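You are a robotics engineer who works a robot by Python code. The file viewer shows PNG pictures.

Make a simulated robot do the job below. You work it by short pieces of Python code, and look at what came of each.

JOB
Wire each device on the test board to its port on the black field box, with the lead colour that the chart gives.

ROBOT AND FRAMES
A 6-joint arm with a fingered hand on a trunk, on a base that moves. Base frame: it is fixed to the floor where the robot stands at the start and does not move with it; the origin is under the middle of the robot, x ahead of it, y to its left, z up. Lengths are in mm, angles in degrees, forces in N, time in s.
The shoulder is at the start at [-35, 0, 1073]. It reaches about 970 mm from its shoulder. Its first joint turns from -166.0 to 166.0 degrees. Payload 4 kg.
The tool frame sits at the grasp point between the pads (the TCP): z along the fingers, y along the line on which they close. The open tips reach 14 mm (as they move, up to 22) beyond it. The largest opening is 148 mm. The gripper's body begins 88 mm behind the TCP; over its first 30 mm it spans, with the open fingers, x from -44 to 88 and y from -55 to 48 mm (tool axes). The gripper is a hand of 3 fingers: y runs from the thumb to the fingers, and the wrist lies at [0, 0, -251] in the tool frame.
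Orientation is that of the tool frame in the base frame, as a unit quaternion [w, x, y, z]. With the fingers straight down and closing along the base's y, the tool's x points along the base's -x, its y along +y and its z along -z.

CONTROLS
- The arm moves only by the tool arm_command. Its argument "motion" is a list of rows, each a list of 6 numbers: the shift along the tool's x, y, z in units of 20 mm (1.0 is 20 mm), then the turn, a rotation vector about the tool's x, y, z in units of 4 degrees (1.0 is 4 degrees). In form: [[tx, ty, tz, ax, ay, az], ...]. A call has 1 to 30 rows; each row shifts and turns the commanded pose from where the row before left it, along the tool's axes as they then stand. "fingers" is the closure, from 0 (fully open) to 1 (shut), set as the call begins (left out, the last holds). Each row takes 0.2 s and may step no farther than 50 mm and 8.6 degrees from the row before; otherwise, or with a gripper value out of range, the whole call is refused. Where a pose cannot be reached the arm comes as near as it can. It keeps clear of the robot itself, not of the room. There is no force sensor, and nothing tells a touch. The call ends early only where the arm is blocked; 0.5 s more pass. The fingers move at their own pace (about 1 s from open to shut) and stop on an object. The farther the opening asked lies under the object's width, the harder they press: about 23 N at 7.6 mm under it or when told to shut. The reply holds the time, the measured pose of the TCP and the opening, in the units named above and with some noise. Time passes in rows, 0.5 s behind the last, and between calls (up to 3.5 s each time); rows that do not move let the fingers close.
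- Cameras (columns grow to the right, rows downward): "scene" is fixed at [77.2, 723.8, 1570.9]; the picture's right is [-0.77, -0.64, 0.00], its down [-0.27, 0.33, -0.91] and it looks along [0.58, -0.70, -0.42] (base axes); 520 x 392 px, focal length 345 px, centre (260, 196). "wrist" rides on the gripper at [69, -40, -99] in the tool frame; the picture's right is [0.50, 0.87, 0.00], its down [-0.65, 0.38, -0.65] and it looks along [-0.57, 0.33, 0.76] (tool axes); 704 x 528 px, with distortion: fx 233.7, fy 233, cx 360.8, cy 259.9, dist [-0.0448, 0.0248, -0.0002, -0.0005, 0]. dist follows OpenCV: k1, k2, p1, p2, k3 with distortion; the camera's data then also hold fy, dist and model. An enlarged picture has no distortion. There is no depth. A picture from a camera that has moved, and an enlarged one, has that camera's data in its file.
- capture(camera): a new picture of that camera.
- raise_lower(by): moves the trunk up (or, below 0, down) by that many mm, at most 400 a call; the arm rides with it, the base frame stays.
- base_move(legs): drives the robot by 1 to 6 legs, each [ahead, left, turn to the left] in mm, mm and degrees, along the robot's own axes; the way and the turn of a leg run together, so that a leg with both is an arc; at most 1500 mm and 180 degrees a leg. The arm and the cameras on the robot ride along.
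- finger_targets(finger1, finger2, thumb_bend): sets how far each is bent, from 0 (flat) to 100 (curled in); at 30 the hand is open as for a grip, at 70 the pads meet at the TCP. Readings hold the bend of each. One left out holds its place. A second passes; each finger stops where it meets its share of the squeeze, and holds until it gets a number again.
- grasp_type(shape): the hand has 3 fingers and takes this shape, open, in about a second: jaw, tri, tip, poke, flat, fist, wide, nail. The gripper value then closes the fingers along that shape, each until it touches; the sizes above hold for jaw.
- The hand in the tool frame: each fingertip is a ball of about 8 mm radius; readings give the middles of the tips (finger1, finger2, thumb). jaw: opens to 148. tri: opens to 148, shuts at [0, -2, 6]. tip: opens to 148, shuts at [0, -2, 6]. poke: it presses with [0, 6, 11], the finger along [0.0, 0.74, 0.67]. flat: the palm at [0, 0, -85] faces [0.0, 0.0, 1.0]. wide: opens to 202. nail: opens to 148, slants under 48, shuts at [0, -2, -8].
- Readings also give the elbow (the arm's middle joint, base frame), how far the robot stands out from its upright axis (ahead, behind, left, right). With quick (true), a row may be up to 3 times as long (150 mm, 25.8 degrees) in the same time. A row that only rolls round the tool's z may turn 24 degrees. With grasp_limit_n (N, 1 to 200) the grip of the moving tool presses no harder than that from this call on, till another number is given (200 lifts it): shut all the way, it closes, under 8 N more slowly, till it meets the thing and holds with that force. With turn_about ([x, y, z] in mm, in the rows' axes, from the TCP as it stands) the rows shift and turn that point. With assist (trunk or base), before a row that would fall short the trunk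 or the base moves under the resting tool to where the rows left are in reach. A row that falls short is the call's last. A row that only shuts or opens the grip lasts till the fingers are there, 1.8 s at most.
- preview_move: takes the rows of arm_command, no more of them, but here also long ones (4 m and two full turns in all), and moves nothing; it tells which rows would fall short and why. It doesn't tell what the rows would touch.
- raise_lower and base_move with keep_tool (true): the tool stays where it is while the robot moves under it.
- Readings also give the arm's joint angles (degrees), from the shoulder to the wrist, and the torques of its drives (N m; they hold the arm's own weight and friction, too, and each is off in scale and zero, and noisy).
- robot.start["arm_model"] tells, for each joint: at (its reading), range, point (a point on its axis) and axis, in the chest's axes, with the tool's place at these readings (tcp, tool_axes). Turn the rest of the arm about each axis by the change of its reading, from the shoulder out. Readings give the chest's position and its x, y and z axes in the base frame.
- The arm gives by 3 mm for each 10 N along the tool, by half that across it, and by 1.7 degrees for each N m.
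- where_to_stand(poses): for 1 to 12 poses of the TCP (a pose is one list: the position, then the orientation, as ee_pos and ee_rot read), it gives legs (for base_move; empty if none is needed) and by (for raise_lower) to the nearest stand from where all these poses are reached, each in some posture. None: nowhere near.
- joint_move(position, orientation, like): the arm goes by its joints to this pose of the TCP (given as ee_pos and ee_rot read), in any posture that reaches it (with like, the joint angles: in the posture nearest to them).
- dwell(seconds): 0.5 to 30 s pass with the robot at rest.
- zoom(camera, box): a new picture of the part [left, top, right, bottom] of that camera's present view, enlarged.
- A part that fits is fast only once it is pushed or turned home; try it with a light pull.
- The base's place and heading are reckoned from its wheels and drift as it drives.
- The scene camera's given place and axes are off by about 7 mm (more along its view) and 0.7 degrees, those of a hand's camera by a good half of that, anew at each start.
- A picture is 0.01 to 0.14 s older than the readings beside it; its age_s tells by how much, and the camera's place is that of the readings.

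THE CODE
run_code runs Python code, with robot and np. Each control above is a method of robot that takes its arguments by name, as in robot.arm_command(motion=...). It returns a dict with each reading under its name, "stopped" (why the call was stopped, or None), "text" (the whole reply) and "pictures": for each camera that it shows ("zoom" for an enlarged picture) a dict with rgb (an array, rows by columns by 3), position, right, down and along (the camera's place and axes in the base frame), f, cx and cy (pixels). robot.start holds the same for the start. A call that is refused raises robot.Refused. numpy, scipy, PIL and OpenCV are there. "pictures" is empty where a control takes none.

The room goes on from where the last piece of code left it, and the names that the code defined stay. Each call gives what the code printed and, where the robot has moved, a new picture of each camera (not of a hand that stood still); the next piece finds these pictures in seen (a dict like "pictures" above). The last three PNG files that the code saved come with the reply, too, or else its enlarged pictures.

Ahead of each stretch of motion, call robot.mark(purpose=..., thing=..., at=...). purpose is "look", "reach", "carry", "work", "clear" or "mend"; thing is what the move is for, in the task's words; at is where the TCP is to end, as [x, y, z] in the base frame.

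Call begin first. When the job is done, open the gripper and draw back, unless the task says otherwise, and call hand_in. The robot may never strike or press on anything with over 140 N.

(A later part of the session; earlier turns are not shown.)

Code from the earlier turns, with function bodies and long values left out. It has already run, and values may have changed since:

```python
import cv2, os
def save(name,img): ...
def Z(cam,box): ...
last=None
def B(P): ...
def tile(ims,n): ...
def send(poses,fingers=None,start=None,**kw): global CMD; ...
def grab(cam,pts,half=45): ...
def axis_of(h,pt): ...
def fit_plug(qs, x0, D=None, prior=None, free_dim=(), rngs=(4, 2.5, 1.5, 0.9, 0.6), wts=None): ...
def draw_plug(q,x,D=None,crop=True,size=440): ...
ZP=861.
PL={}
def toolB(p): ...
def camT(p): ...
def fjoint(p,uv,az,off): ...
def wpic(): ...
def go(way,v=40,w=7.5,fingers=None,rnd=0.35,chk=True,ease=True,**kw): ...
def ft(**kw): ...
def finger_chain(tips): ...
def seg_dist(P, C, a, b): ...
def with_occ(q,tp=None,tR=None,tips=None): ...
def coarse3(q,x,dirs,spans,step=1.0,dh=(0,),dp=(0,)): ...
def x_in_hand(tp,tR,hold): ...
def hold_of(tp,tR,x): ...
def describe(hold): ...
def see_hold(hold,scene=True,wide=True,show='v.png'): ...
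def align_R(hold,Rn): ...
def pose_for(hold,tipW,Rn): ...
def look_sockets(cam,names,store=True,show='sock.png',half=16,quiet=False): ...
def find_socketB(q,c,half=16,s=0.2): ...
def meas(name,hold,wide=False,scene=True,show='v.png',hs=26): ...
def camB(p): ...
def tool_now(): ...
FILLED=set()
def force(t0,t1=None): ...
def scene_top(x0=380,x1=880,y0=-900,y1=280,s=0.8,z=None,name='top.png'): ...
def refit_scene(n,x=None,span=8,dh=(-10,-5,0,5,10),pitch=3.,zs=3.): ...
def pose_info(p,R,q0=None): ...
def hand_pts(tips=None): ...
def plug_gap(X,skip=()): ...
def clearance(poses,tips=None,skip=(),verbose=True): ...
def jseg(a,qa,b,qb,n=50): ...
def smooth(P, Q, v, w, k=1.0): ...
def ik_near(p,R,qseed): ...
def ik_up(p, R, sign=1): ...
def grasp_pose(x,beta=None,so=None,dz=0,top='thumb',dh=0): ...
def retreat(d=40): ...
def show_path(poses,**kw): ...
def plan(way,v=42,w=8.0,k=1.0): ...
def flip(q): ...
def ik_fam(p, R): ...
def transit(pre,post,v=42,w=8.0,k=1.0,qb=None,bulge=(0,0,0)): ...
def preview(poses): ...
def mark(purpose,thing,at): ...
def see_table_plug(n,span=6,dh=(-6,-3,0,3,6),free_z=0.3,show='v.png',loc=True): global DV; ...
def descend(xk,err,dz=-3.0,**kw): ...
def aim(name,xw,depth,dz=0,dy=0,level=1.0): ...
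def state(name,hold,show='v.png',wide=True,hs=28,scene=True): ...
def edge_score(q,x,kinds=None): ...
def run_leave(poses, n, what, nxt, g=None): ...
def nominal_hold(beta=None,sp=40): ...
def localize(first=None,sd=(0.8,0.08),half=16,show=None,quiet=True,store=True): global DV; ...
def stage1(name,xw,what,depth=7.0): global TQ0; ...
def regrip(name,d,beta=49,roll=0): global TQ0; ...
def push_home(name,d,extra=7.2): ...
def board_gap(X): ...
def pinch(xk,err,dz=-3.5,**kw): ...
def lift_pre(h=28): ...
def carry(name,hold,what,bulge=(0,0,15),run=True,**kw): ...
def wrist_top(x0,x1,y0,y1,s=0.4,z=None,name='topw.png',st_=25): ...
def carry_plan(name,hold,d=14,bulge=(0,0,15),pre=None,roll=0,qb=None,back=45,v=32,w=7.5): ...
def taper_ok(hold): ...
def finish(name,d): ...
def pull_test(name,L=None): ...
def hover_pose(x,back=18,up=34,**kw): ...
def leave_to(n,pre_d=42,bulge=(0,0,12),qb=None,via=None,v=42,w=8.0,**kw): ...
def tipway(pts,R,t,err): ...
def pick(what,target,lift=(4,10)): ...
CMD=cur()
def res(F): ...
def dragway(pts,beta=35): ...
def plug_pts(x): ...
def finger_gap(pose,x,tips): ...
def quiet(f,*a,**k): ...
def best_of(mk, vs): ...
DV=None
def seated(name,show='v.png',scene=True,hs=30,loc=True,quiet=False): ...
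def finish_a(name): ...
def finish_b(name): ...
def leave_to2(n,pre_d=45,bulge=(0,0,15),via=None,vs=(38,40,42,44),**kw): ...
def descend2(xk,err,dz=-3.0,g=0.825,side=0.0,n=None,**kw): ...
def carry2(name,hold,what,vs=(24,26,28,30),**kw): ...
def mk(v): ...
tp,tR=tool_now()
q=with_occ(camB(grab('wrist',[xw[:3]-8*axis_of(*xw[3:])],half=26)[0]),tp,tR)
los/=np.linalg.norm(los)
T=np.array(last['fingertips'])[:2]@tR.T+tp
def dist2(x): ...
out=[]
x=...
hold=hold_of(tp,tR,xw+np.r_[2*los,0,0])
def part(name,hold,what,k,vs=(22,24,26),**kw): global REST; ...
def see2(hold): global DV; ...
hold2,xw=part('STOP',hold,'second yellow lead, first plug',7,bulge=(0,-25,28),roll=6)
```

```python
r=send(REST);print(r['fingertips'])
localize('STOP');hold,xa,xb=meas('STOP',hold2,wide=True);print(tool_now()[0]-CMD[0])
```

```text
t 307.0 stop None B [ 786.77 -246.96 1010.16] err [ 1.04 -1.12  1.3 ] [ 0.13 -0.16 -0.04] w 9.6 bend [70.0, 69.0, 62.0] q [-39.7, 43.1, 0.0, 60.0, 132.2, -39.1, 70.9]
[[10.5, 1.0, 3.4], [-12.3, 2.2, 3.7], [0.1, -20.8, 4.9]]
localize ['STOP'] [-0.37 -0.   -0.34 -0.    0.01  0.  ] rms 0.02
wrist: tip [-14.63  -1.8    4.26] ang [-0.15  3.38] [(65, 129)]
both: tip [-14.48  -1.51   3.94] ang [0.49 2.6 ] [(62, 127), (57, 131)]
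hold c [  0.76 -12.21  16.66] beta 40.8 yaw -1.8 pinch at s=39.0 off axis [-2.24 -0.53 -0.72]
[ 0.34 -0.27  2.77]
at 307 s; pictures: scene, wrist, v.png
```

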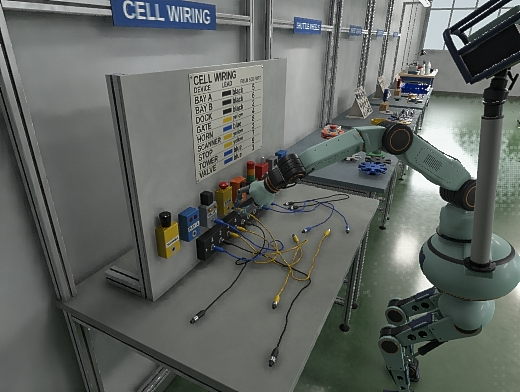

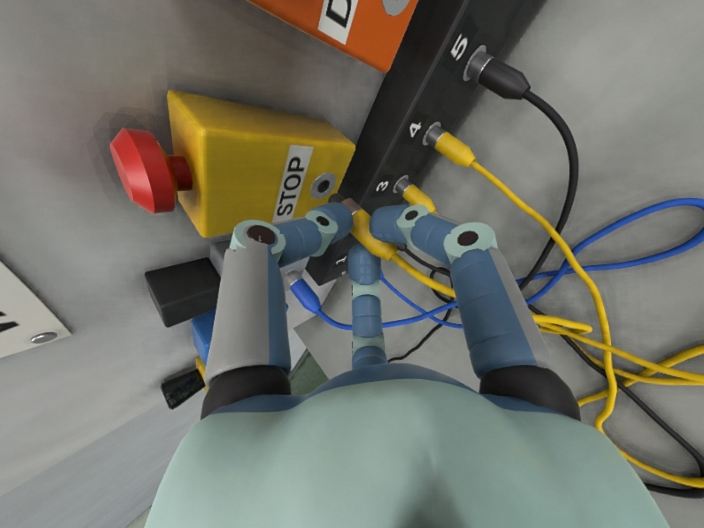

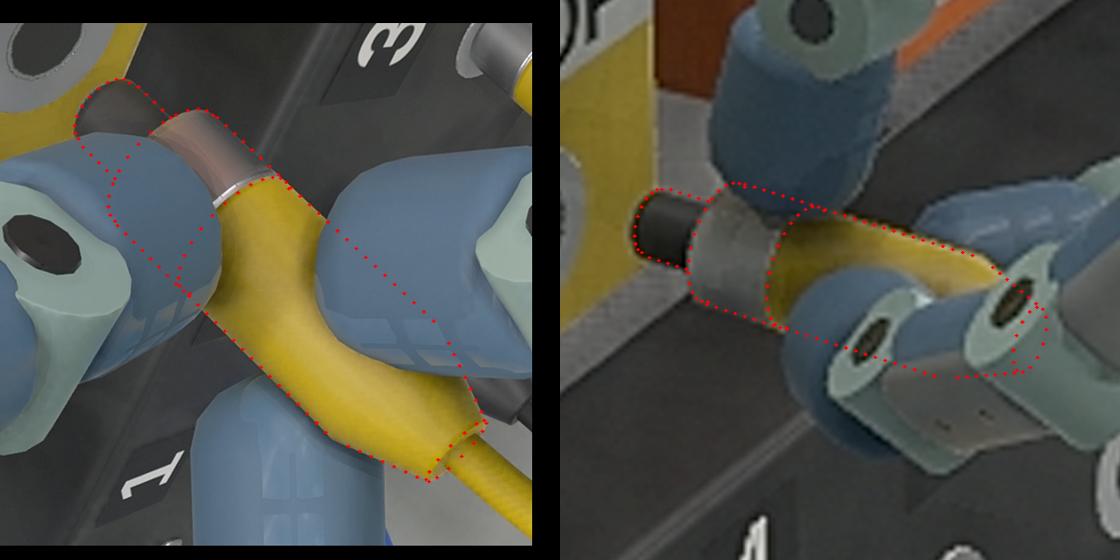

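```python
ERR=np.array([0.2,0.0,2.5])
d,xw,hold=stage1('STOP',xb,'yellow lead into STOP',depth=8.5)
```

```text
t 309.0 stop None B [ 807.78 -244.15 1009.16] err [-0.98 -0.16  2.39] [0.27 0.06 0.24] w 11.3 bend [69.0, 69.0, 62.0] q [-38.3, 48.6, 0.0, 48.1, 141.4, -44.4, 60.8]
no sockets
SEATED depth 5.5 (scan 5.7) off [-0.13  0.13] ang [-1.84  1.57] [(42, 129), (29, 129)] force [5.51 0.26 0.43] tool err [-0.95  0.6   3.53]
hold c [  1.31 -10.39  16.59] beta 39.8 yaw -0.5 pinch at s=38.4 off axis [-1.76 -1.02 -1.25]
tips [[11.7, 3.3, 3.4], [-12.3, 2.2, 3.7], [0.1, -20.8, 4.9]] [69.0, 69.0, 62.0]
at 309 s; pictures: scene, wrist, v.png
```

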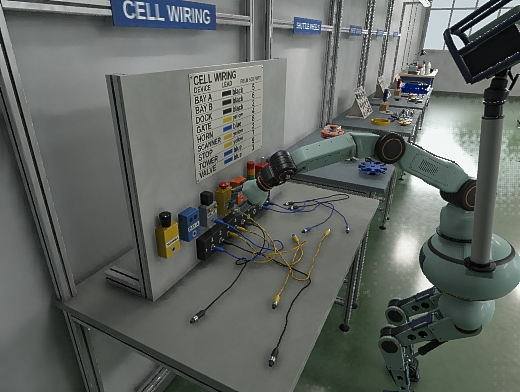

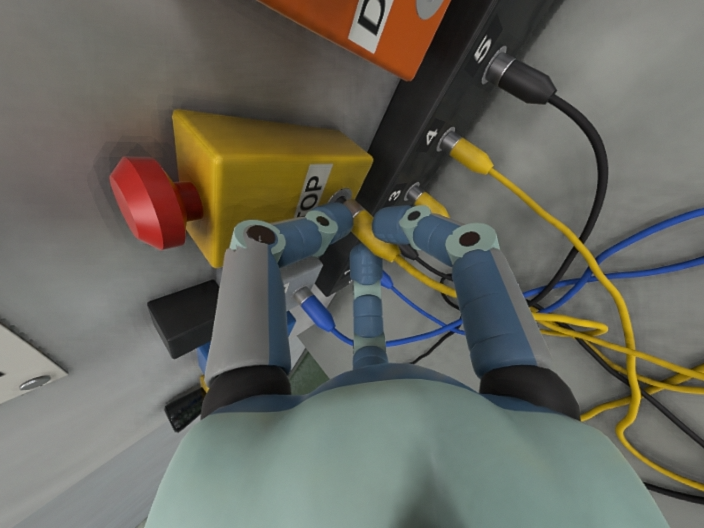

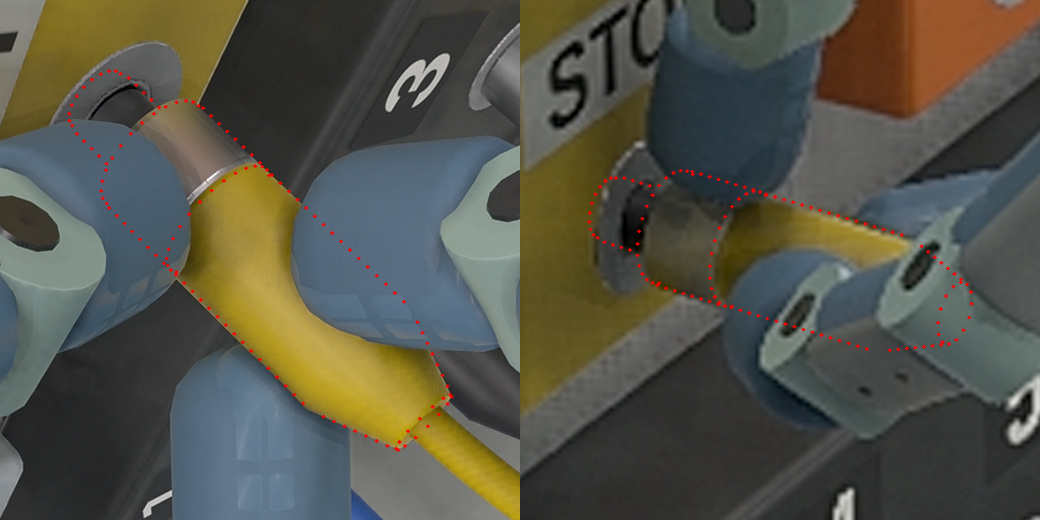

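```python
d,xw,hold=regrip('STOP',5.0,roll=6)
```

```text
t 310.5 stop None B [ 797.58 -247.21 1009.76] err [ 2.01 -1.3   2.07] [ 0.33  0.04 -0.07] w 30.8 bend [64.0, 64.0, 61.0] q [-39.5, 42.9, 0.0, 63.3, 121.5, -34.6, 80.0]
no sockets
SEATED depth 5.6 (scan 6.4) off [0.02 0.25] ang [-0.25  3.28] [(60, 127), (66, 131)] force [0. 0. 0.] tool err [1.72 0.27 3.15]
hold c [  0.28 -14.09  26.56] beta 45.8 yaw -0.2 pinch at s=51.2 off axis [-0.42  0.92  0.89]
tips [[17.9, 8.9, 5.1], [-18.0, 8.2, 5.1], [-0.2, -23.3, 4.9]] [64.0, 64.0, 61.0]
at 310 s; pictures: scene, wrist, v0.png
```

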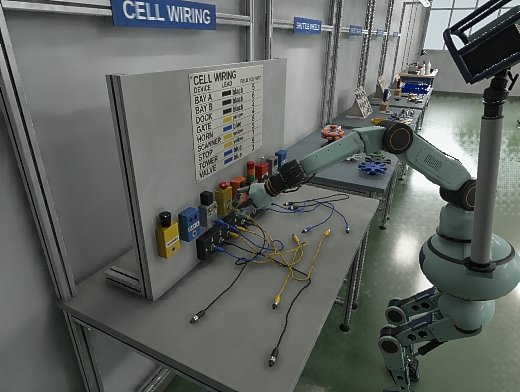

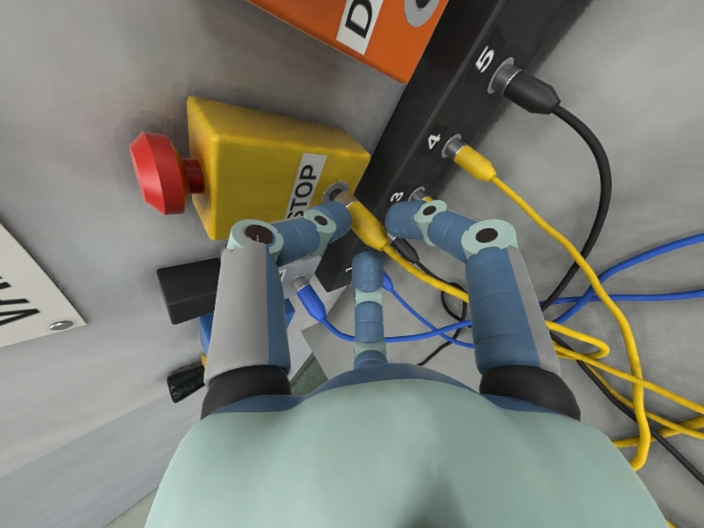

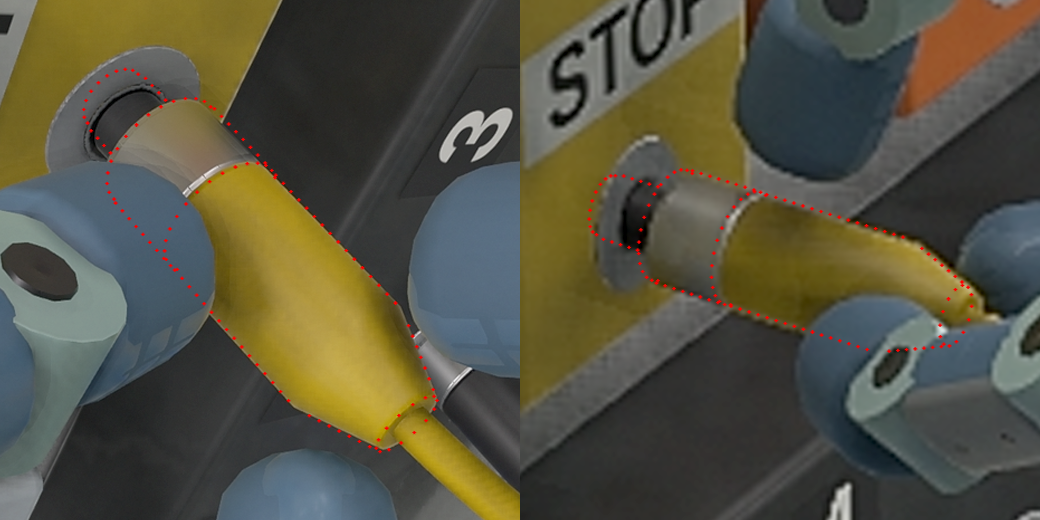

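```python
def finish_a(name,d=None):
    ft(finger1=80,finger2=80,thumb_bend=66)
    d1,xw,hold=seated(name,show='v1.png');s,oz,ox=taper_ok(hold);print('taper',round(s,1),round(oz,1),round(ox,1))
    if not(48<s<53.5 and -3.5<oz<2.8) or d1<3.5: print('CHECK GRIP');return d1,xw,hold
    return push_home(name,d1 if d is None else d)
d,xw,hold=finish_a('STOP',4.6)
```

```text
t 311.6 bend [70.0, 70.0, 66.0] w 7.6 tips [[10.4, 3.9, 2.3], [-10.9, 4.1, 2.6], [0.4, -15.6, 6.5]] None
no sockets
SEATED depth 5.4 (scan 6.4) off [ 0.04 -0.14] ang [ 0.37 -2.07] [(26, 125), (44, 129)] force [ 1.16  0.24 -0.57] tool err [1.86 0.2  3.42]
hold c [  0.27 -14.81  25.57] beta 51.2 yaw -0.2 pinch at s=49.8 off axis [-0.62  0.14  0.11]
tips [[10.4, 3.9, 2.3], [-10.9, 4.1, 2.6], [0.4, -15.6, 6.5]] [70.0, 70.0, 66.0]
taper 49.8 -0.2 -0.6
t 313.1 stop None B [ 805.78 -244.42 1009.96] err [-2.49  1.49  2.27] [0.28 0.18 0.09] w 10.0 bend [70.0, 70.0, 66.0] q [-39.1, 44.5, 0.0, 59.9, 124.2, -35.3, 76.6]
no sockets
SEATED depth 10.4 (scan 10.9) off [-0.25 -0.23] ang [-1.66 -1.51] [(24, 127), (33, 129)] force [12.22  0.6   0.98] tool err [-3.67  2.17  2.95]
hold c [  1.81 -13.75  23.63] beta 50.2 yaw 1.8 pinch at s=49.1 off axis [-0.84  0.5   0.45]
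tips [[10.4, 5.9, 1.5], [-10.3, 4.9, 1.9], [0.4, -15.6, 6.5]] [70.0, 70.0, 66.0]
at 313 s; pictures: scene, wrist, v1.png, v0.png
```

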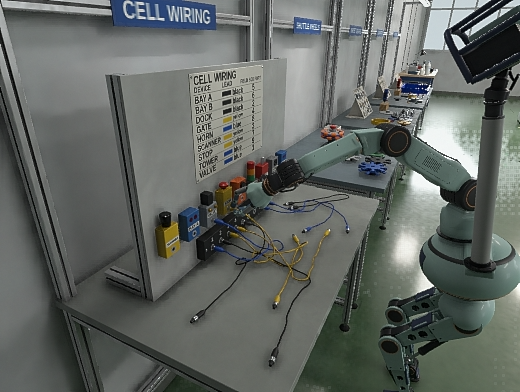

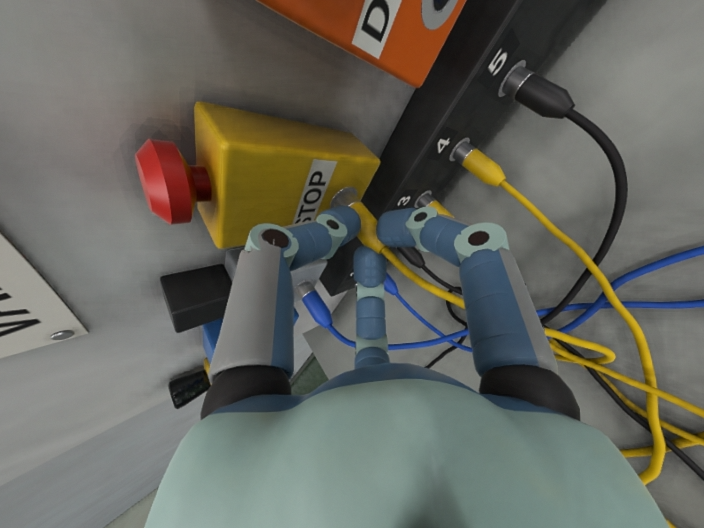

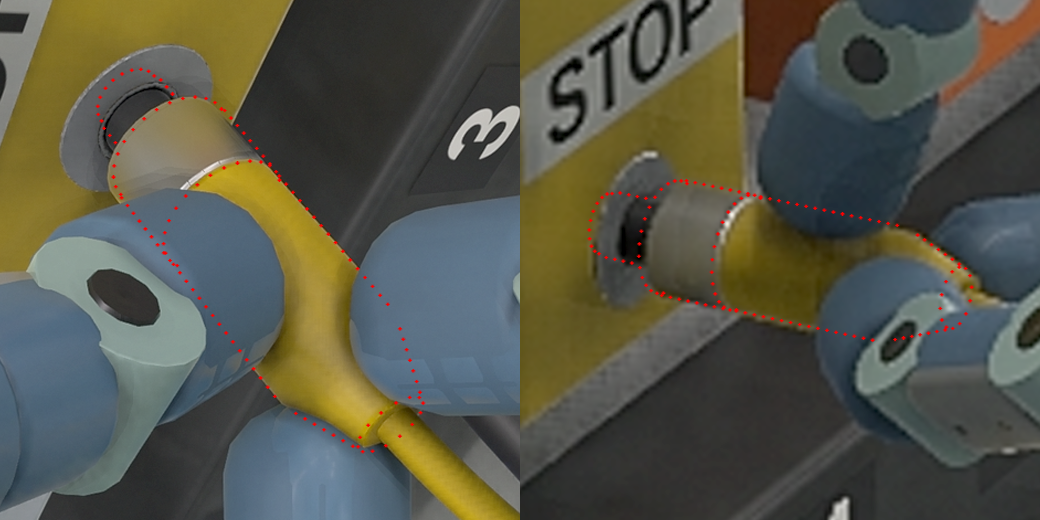

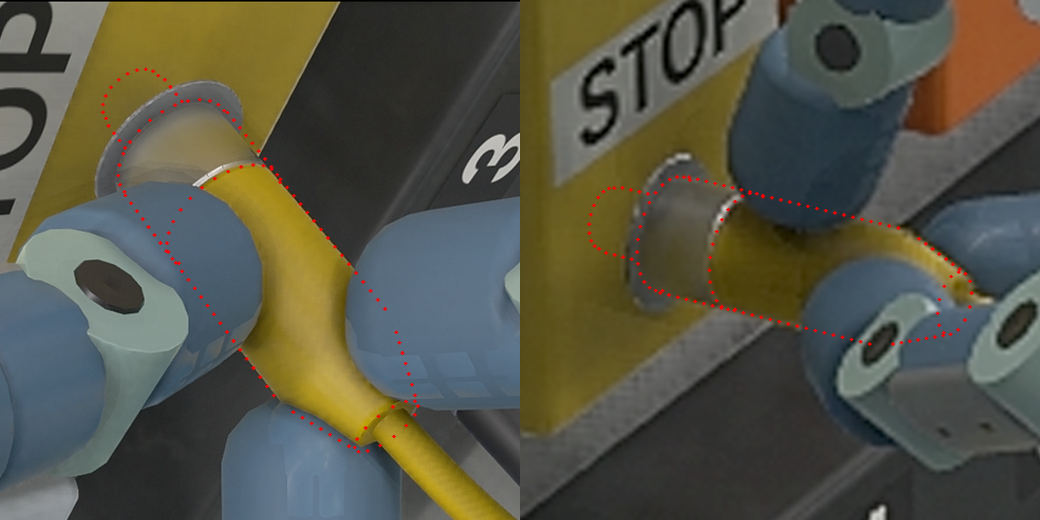

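```python
d,xw,hold=pull_test('STOP',L=9.0)
if d>9.5: FILLED.add('STOP');print('DONE')
qs,im=scene_top(380,880,-900,260,s=0.75)
p=Z('scene',[228,205,338,288]);save('b.png',cv2.resize(p['rgb'],None,fx=2.4,fy=2.4,interpolation=cv2.INTER_CUBIC))
```

```text
t 314.4 stop None B [ 801.73 -245.57 1008.56] err [2.47 0.33 0.87] [ 0.28 -0.14 -0.01] w 9.8 bend [70.0, 70.0, 66.0] q [-39.3, 43.7, 0.0, 61.7, 122.5, -34.9, 78.6]
no sockets
SEATED depth 10.8 (scan 10.9) off [ 0.29 -0.36] ang [ 1.83 -1.96] [(28, 125), (41, 131)] force [-2.74 -0.27  0.9 ] tool err [ 3.24 -0.21  2.94]
hold c [  0.1  -15.16  25.69] beta 51.3 yaw -1.6 pinch at s=50.4 off axis [-0.52  0.48  0.36]
tips [[12.0, 4.4, 2.1], [-11.1, 4.2, 2.6], [0.4, -18.4, 7.2]] [70.0, 70.0, 66.0]
DONE
at 314 s; pictures: scene, wrist, v.png, top.png, b.png
```

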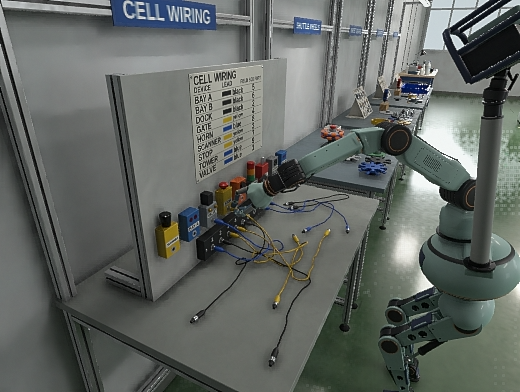

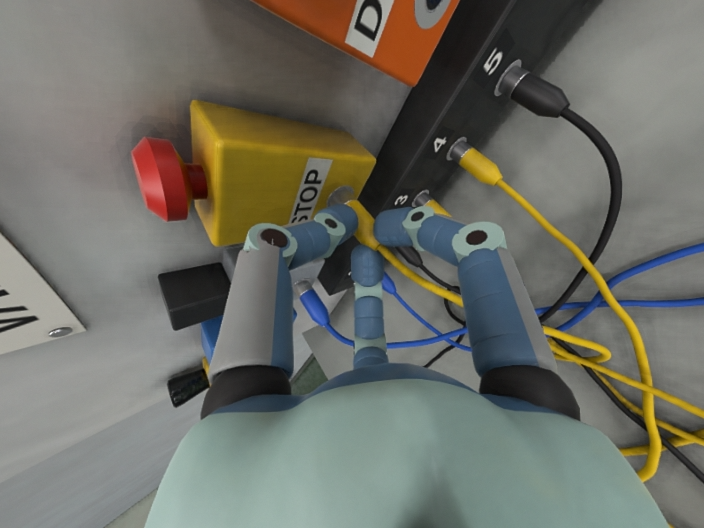

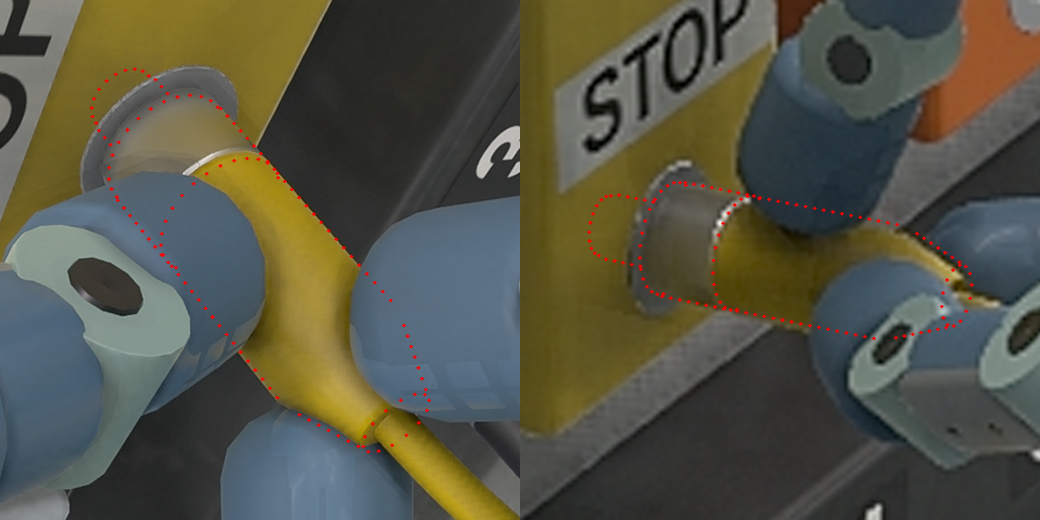

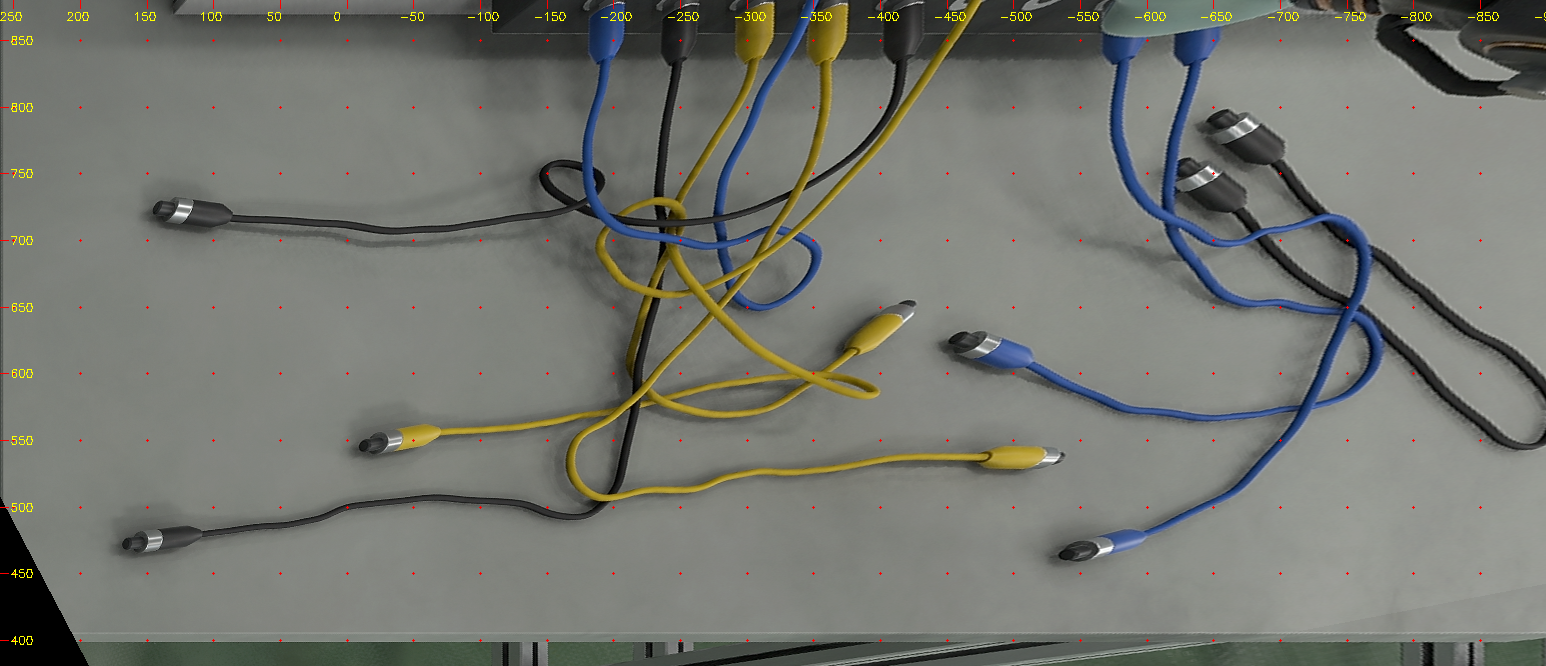

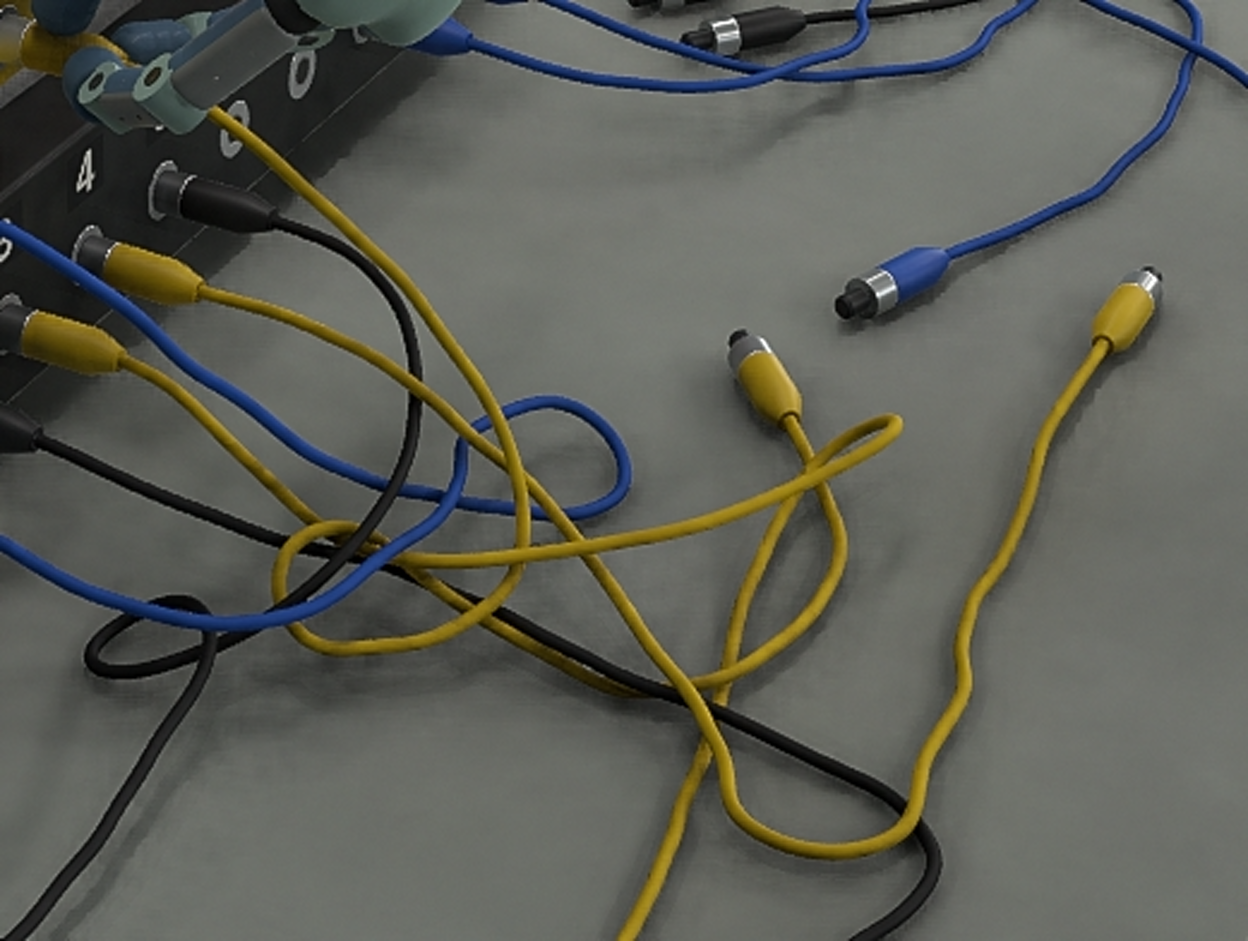

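```python
quiet(refit_scene,'Y2a',span=5);print(PL['Y2a'])
ERR=np.array([0.5,0.0,2.6])
poses=leave_to2('Y2a',pre_d=55,bulge=(-5,-28,32),beta=43)
```

```text
[ 638.38 -404.62  855.17  -49.26    0.01]
ok True min j5 2.5 step 6.6 v 40 n 11
ik ok True n 11 end [-46.  41.   0.  86. 123. -66. 129.] min [-47.  29.   0.  62. 120. -67.  79.] max [-39.  44.   0.  87. 124. -35. 129.] maxstep 6.6
clearance {'board': (12.3, 'tip', 0), 'table': (32.8, 'tip', 10), 'plugs': (54.7, 'j2', 0)}
[[ 799. -246. 1008.  -39.   43.   62.  122.  -35.   79.]
 [ 758. -258. 1041.  -42.   36.   72.  120.  -38.   84.]
 [ 711. -307. 1035.  -43.   30.   81.  121.  -46.   96.]
 [ 670. -346. 1003.  -44.   30.   86.  122.  -54.  108.]
 [ 630. -367.  948.  -46.   35.   87.  123.  -63.  121.]
 [ 614. -377.  897.  -46.   41.   86.  123.  -66.  129.]]
at 314 s; pictures: 2086_zoom.png
```

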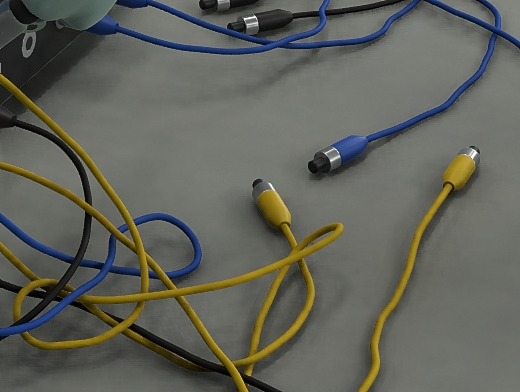

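```python
xk,err=run_leave(poses,'Y2a','yellow lead','second yellow lead, second plug',g=0.81)
qs,im=wrist_top(500,700,-480,-260,s=0.22,z=ZP-2)
p=Z('scene',[268,225,328,270]);save('b.png',cv2.resize(p['rgb'],None,fx=2,fy=2,interpolation=cv2.INTER_CUBIC))
```

```text
t 317.7 stop None B [ 614.81 -378.43  899.56] err [ 0.31 -0.96  2.89] [-0.02 -0.2   0.1 ] w 29.2 bend [63.0, 62.0, 62.0] q [-46.4, 40.8, 0.0, 86.5, 123.2, -66.2, 129.2]
[[19.0, 11.5, 5.2], [-18.7, 11.6, 5.9], [-0.2, -21.8, 5.6]]
Y2a [ 639.36 -405.89  855.79  -49.96    0.33] [(95, 129)] moved [ 0.98 -1.27  0.62 -0.7   0.32] tool err [ 0.05 -1.43  3.45]
at 318 s; pictures: scene, wrist, v.png, topw.png, b.png
```

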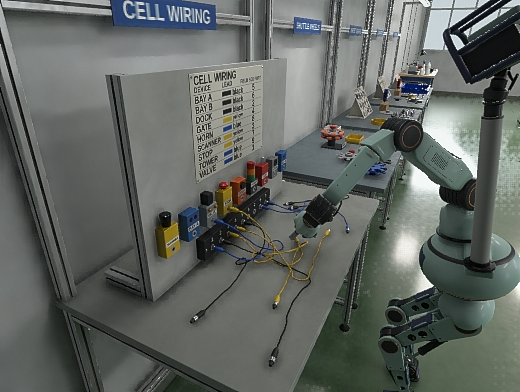

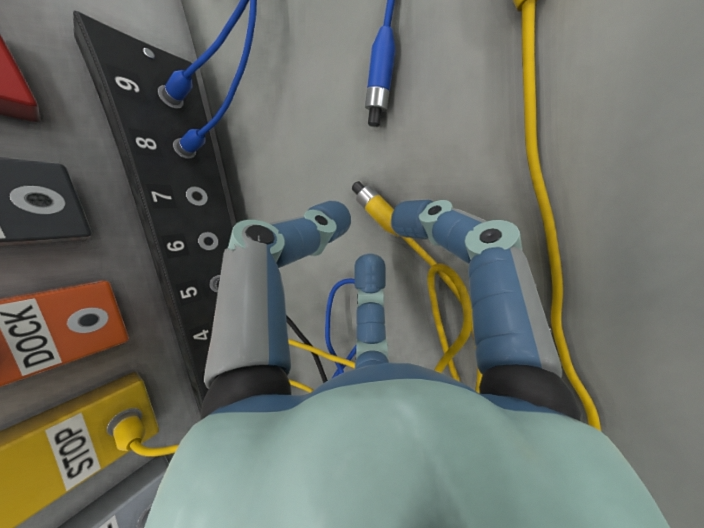

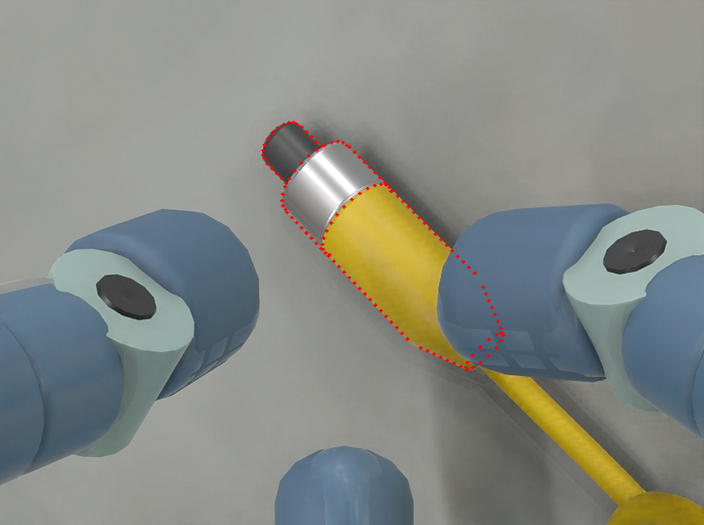

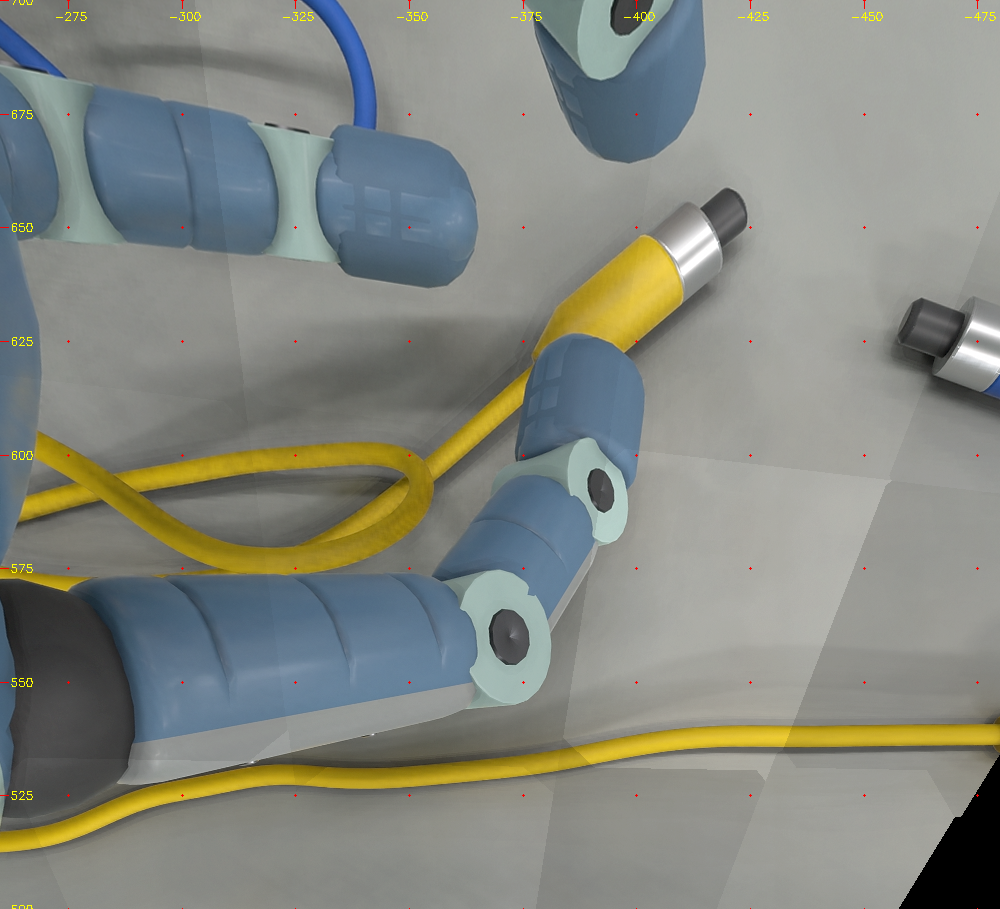

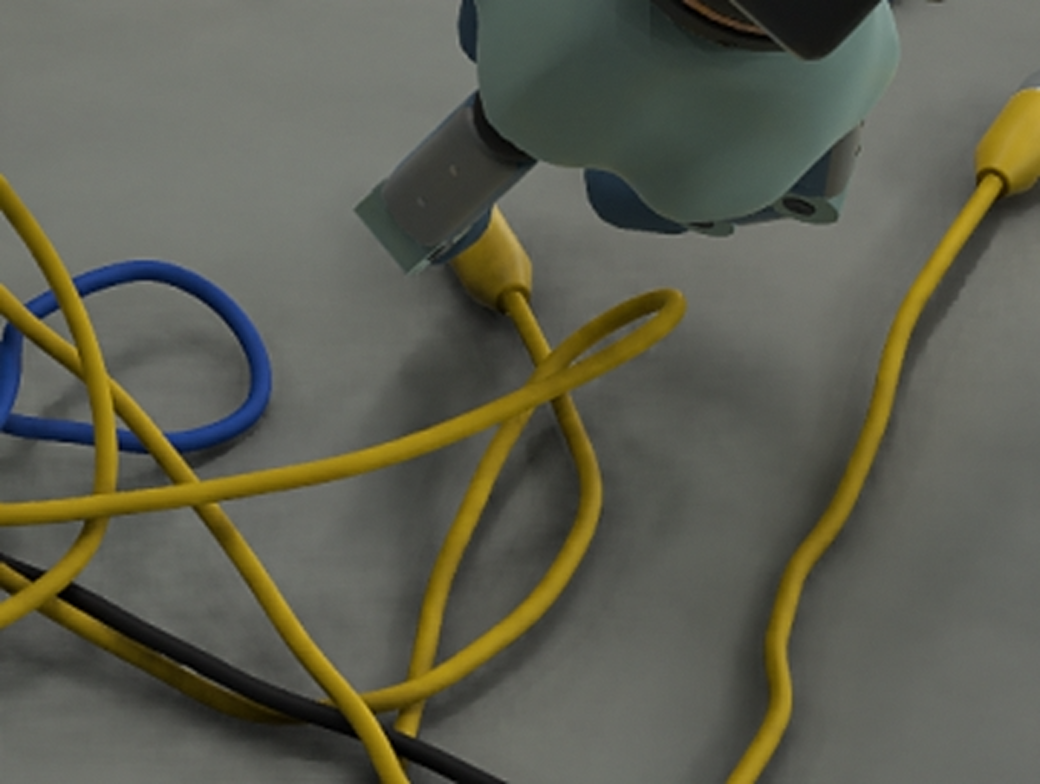

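```python
ok=descend2(xk,np.array([0.2,-0.8,2.9]),n='Y2a',beta=43,dz=-3.3)
if ok: hold,xw=pick('second yellow lead, second plug','7')
```

```text
t 319.2 stop None B [ 626.32 -391.64  864.06] err [-1.05 -0.58  2.99] [-0.03 -0.26  0.26] w 26.3 bend [64.0, 64.0, 63.0] q [-44.2, 44.1, 0.0, 85.9, 121.3, -63.4, 131.1]
[[16.4, 9.3, 4.5], [-16.5, 9.1, 4.6], [0.2, -21.1, 5.7]] [array([ 612.4, -397.8,  855.5]), array([ 637.6, -376.6,  855.6])] [-0.08  1.06  4.13]
Y2a [ 638.85 -403.99  855.3   -49.61    0.25] [(90, 129)] moved [-0.5   1.9  -0.5   0.34 -0.08] tool err [-0.08  1.06  4.13]
hold c [ 0.29 -6.47 19.63] beta 42.9 yaw 0.1 pinch at s=41.7 off axis [-0.32 -0.26 -0.28]
t 320.1 bend [67.0, 66.0, 63.0] w 15.7 tips [[13.0, 6.2, 5.1], [-14.1, 6.3, 4.9], [0.2, -21.1, 5.7]] None
t 320.9 stop None B [ 628.84 -390.46  873.46] err [1.47 0.6  2.39] [ 0.04 -0.09  0.34] w 15.7 bend [67.0, 66.0, 63.0] q [-44.2, 43.3, 0.0, 85.8, 121.8, -63.9, 130.2]
t 321.8 bend [69.0, 68.0, 63.0] w 11.2 tips [[12.9, 2.9, 4.7], [-13.1, 2.8, 4.3], [0.2, -21.1, 5.7]] None
plug [ 641.49 -405.29  868.81  -49.78    2.98] [(69, 129)]
hold c [ -0.01 -12.25  17.36] beta 40.2 yaw 0.1 pinch at s=39.8 off axis [-0.06 -0.05 -0.06]
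at 322 s; pictures: scene, wrist, v.png
```

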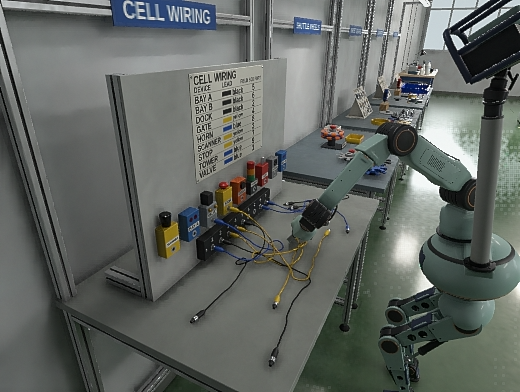

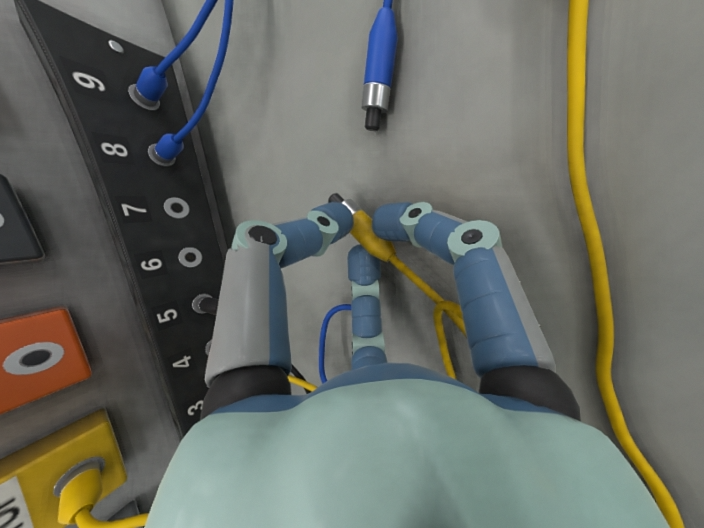

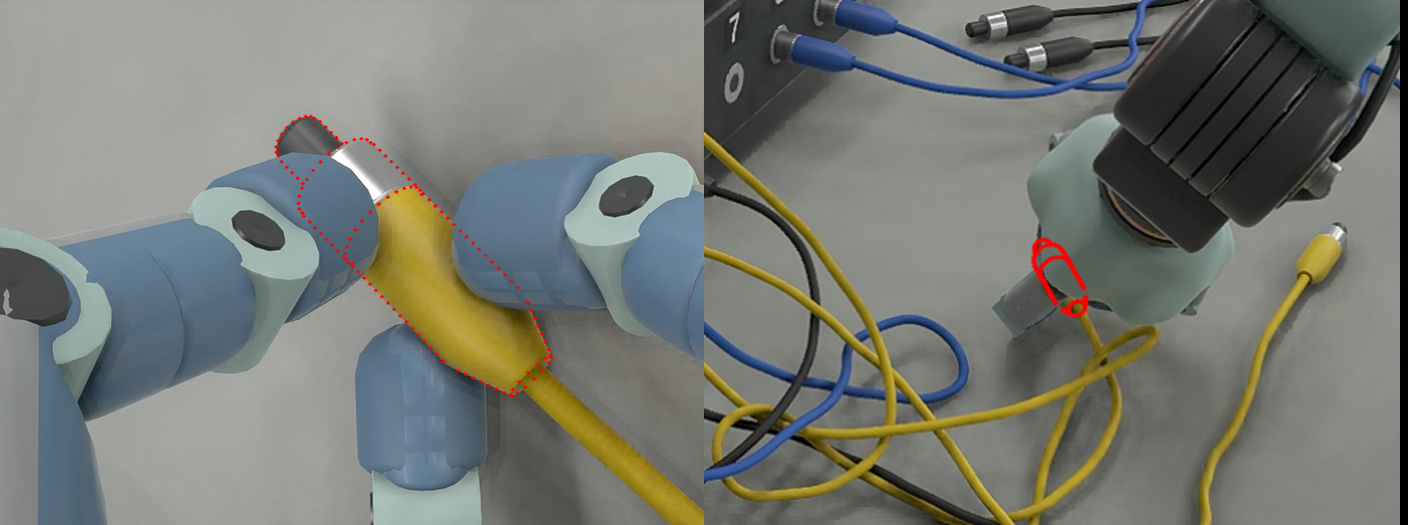

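```python
poses=best_of(lambda v:carry_plan('7',hold,pre=[(CMD[0]+[2,-3,7],CMD[1])],bulge=(0,-12,0),back=40,v=v,w=v*0.35),(15,16));show_path(poses)
k=int(np.argmin([abs(p[0]-735) for p,R in poses]))+1
mark('carry','second yellow lead, second plug',poses[-1][0]);REST=poses[k:];TQ0=np.array(last['joint torques'])
r=send(poses[:k]);print(r['fingertips'])
hold2,xw=see2(hold)
p=Z('scene',[228,205,338,288]);save('b.png',cv2.resize(p['rgb'],None,fx=2.2,fy=2.2,interpolation=cv2.INTER_CUBIC))
```

```text
ok True min j5 2.5 step 4.7 v 15 n 14
ik ok True n 14 end [-23.  36.   0.  89. 113. -18.  81.] min [-44.  31.   0.  86. 104. -64.  81.] max [-23.  43.   0.  98. 122. -18. 130.] maxstep 4.7
clearance {'board': (23.3, 'tip', 13), 'table': (12.0, 'tip', 0), 'plugs': (15.7, 'j3', 13)}
[[ 630. -395.  877.  -44.   42.   87.  122.  -63.  129.]
 [ 653. -412.  885.  -40.   38.   91.  118.  -55.  122.]
 [ 676. -428.  892.  -36.   35.   95.  114.  -46.  115.]
 [ 700. -439.  900.  -32.   32.   97.  110.  -36.  107.]
 [ 724. -445.  907.  -28.   31.   98.  106.  -27.  100.]
 [ 750. -449.  912.  -24.   31.   97.  104.  -19.   92.]
 [ 779. -449.  906.  -23.   35.   91.  111.  -18.   83.]]
t 324.3 stop None B [ 736.08 -449.08  912.66] err [ 0.53 -1.43  2.15] [ 0.01  0.14 -0.04] w 11.8 bend [69.0, 68.0, 63.0] q [-26.1, 30.6, 0.0, 97.9, 105.2, -22.9, 94.9]
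[[12.2, 3.2, 3.6], [-14.6, 3.2, 5.1], [0.2, -21.1, 5.7]]
wrist [ 757.03 -449.55  907.33   -9.22    3.44] [(67, 129)]
hold c [  0.46 -11.83  17.75] beta 36.1 yaw 4.6 pinch at s=40.1 off axis [-0.06 -1.16 -1.58]
both [ 756.95 -449.52  907.21   -7.59    0.44] [(63, 129), (46, 131)]
hold c [  0.44 -11.69  17.78] beta 39.1 yaw 2.9 pinch at s=40.1 off axis [-0.6  -0.67 -0.77]
at 325 s; pictures: scene, wrist, v.png, b.png
```

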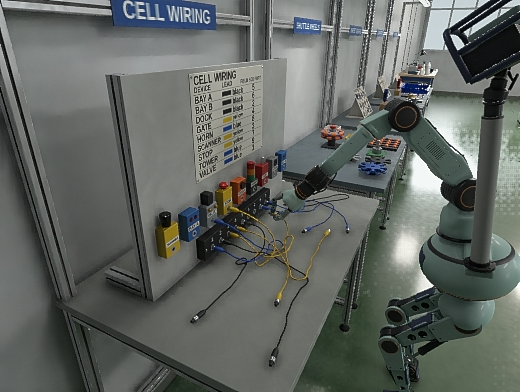

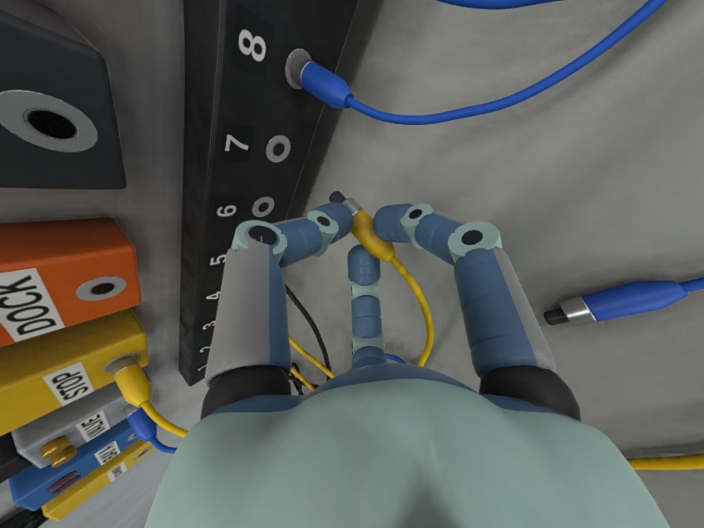

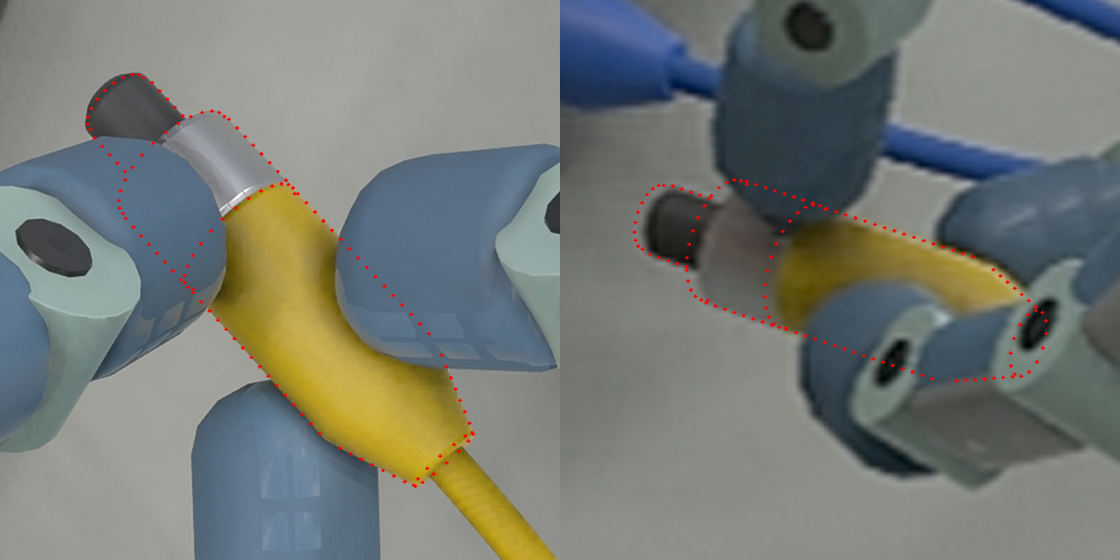

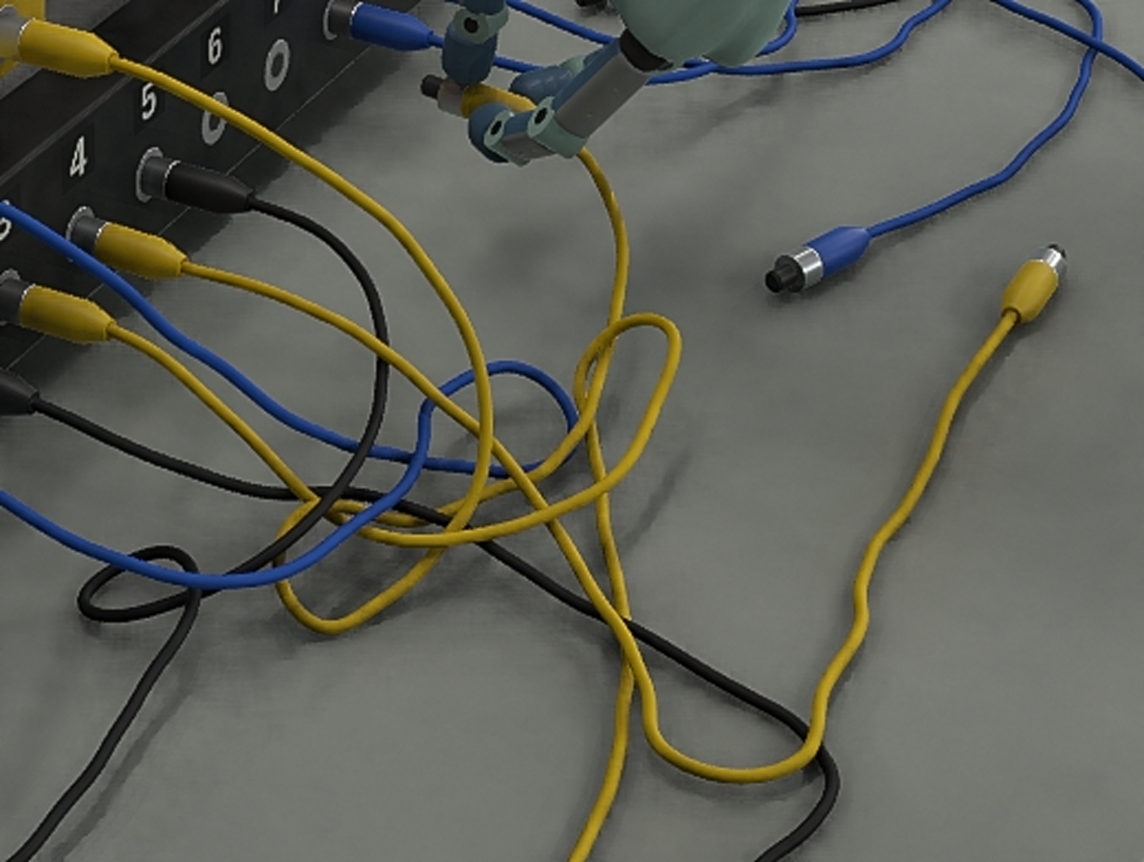

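```python
r=send(REST);print(r['fingertips'])
localize('7');hold,xa,xb=meas('7',hold2,wide=True);print(tool_now()[0]-CMD[0])
```

```text
t 326.4 stop None B [ 786.15 -449.64  904.56] err [ 0.21 -0.3   0.81] [0.13 0.33 0.14] w 12.0 bend [69.0, 68.0, 63.0] q [-22.5, 35.8, 0.0, 88.7, 115.1, -18.3, 78.4]
[[12.2, 3.2, 3.6], [-14.6, 3.2, 5.1], [0.2, -21.1, 5.7]]
localize ['7', 'DOCK', 'TOWER'] [-1.75  0.44 -0.01 -0.02  0.07 -0.2 ] rms 0.76
wrist: tip [-15.09  -1.67  -1.16] ang [-4.19  1.37] [(71, 129)]
both: tip [-14.86  -1.29  -1.84] ang [-3.91  0.87] [(71, 129), (53, 131)]
hold c [  0.66 -11.56  18.34] beta 38.6 yaw 4.0 pinch at s=40.3 off axis [-0.42 -1.09 -1.32]
[-0.61  0.52  2.22]
at 327 s; pictures: scene, wrist, v.png
```

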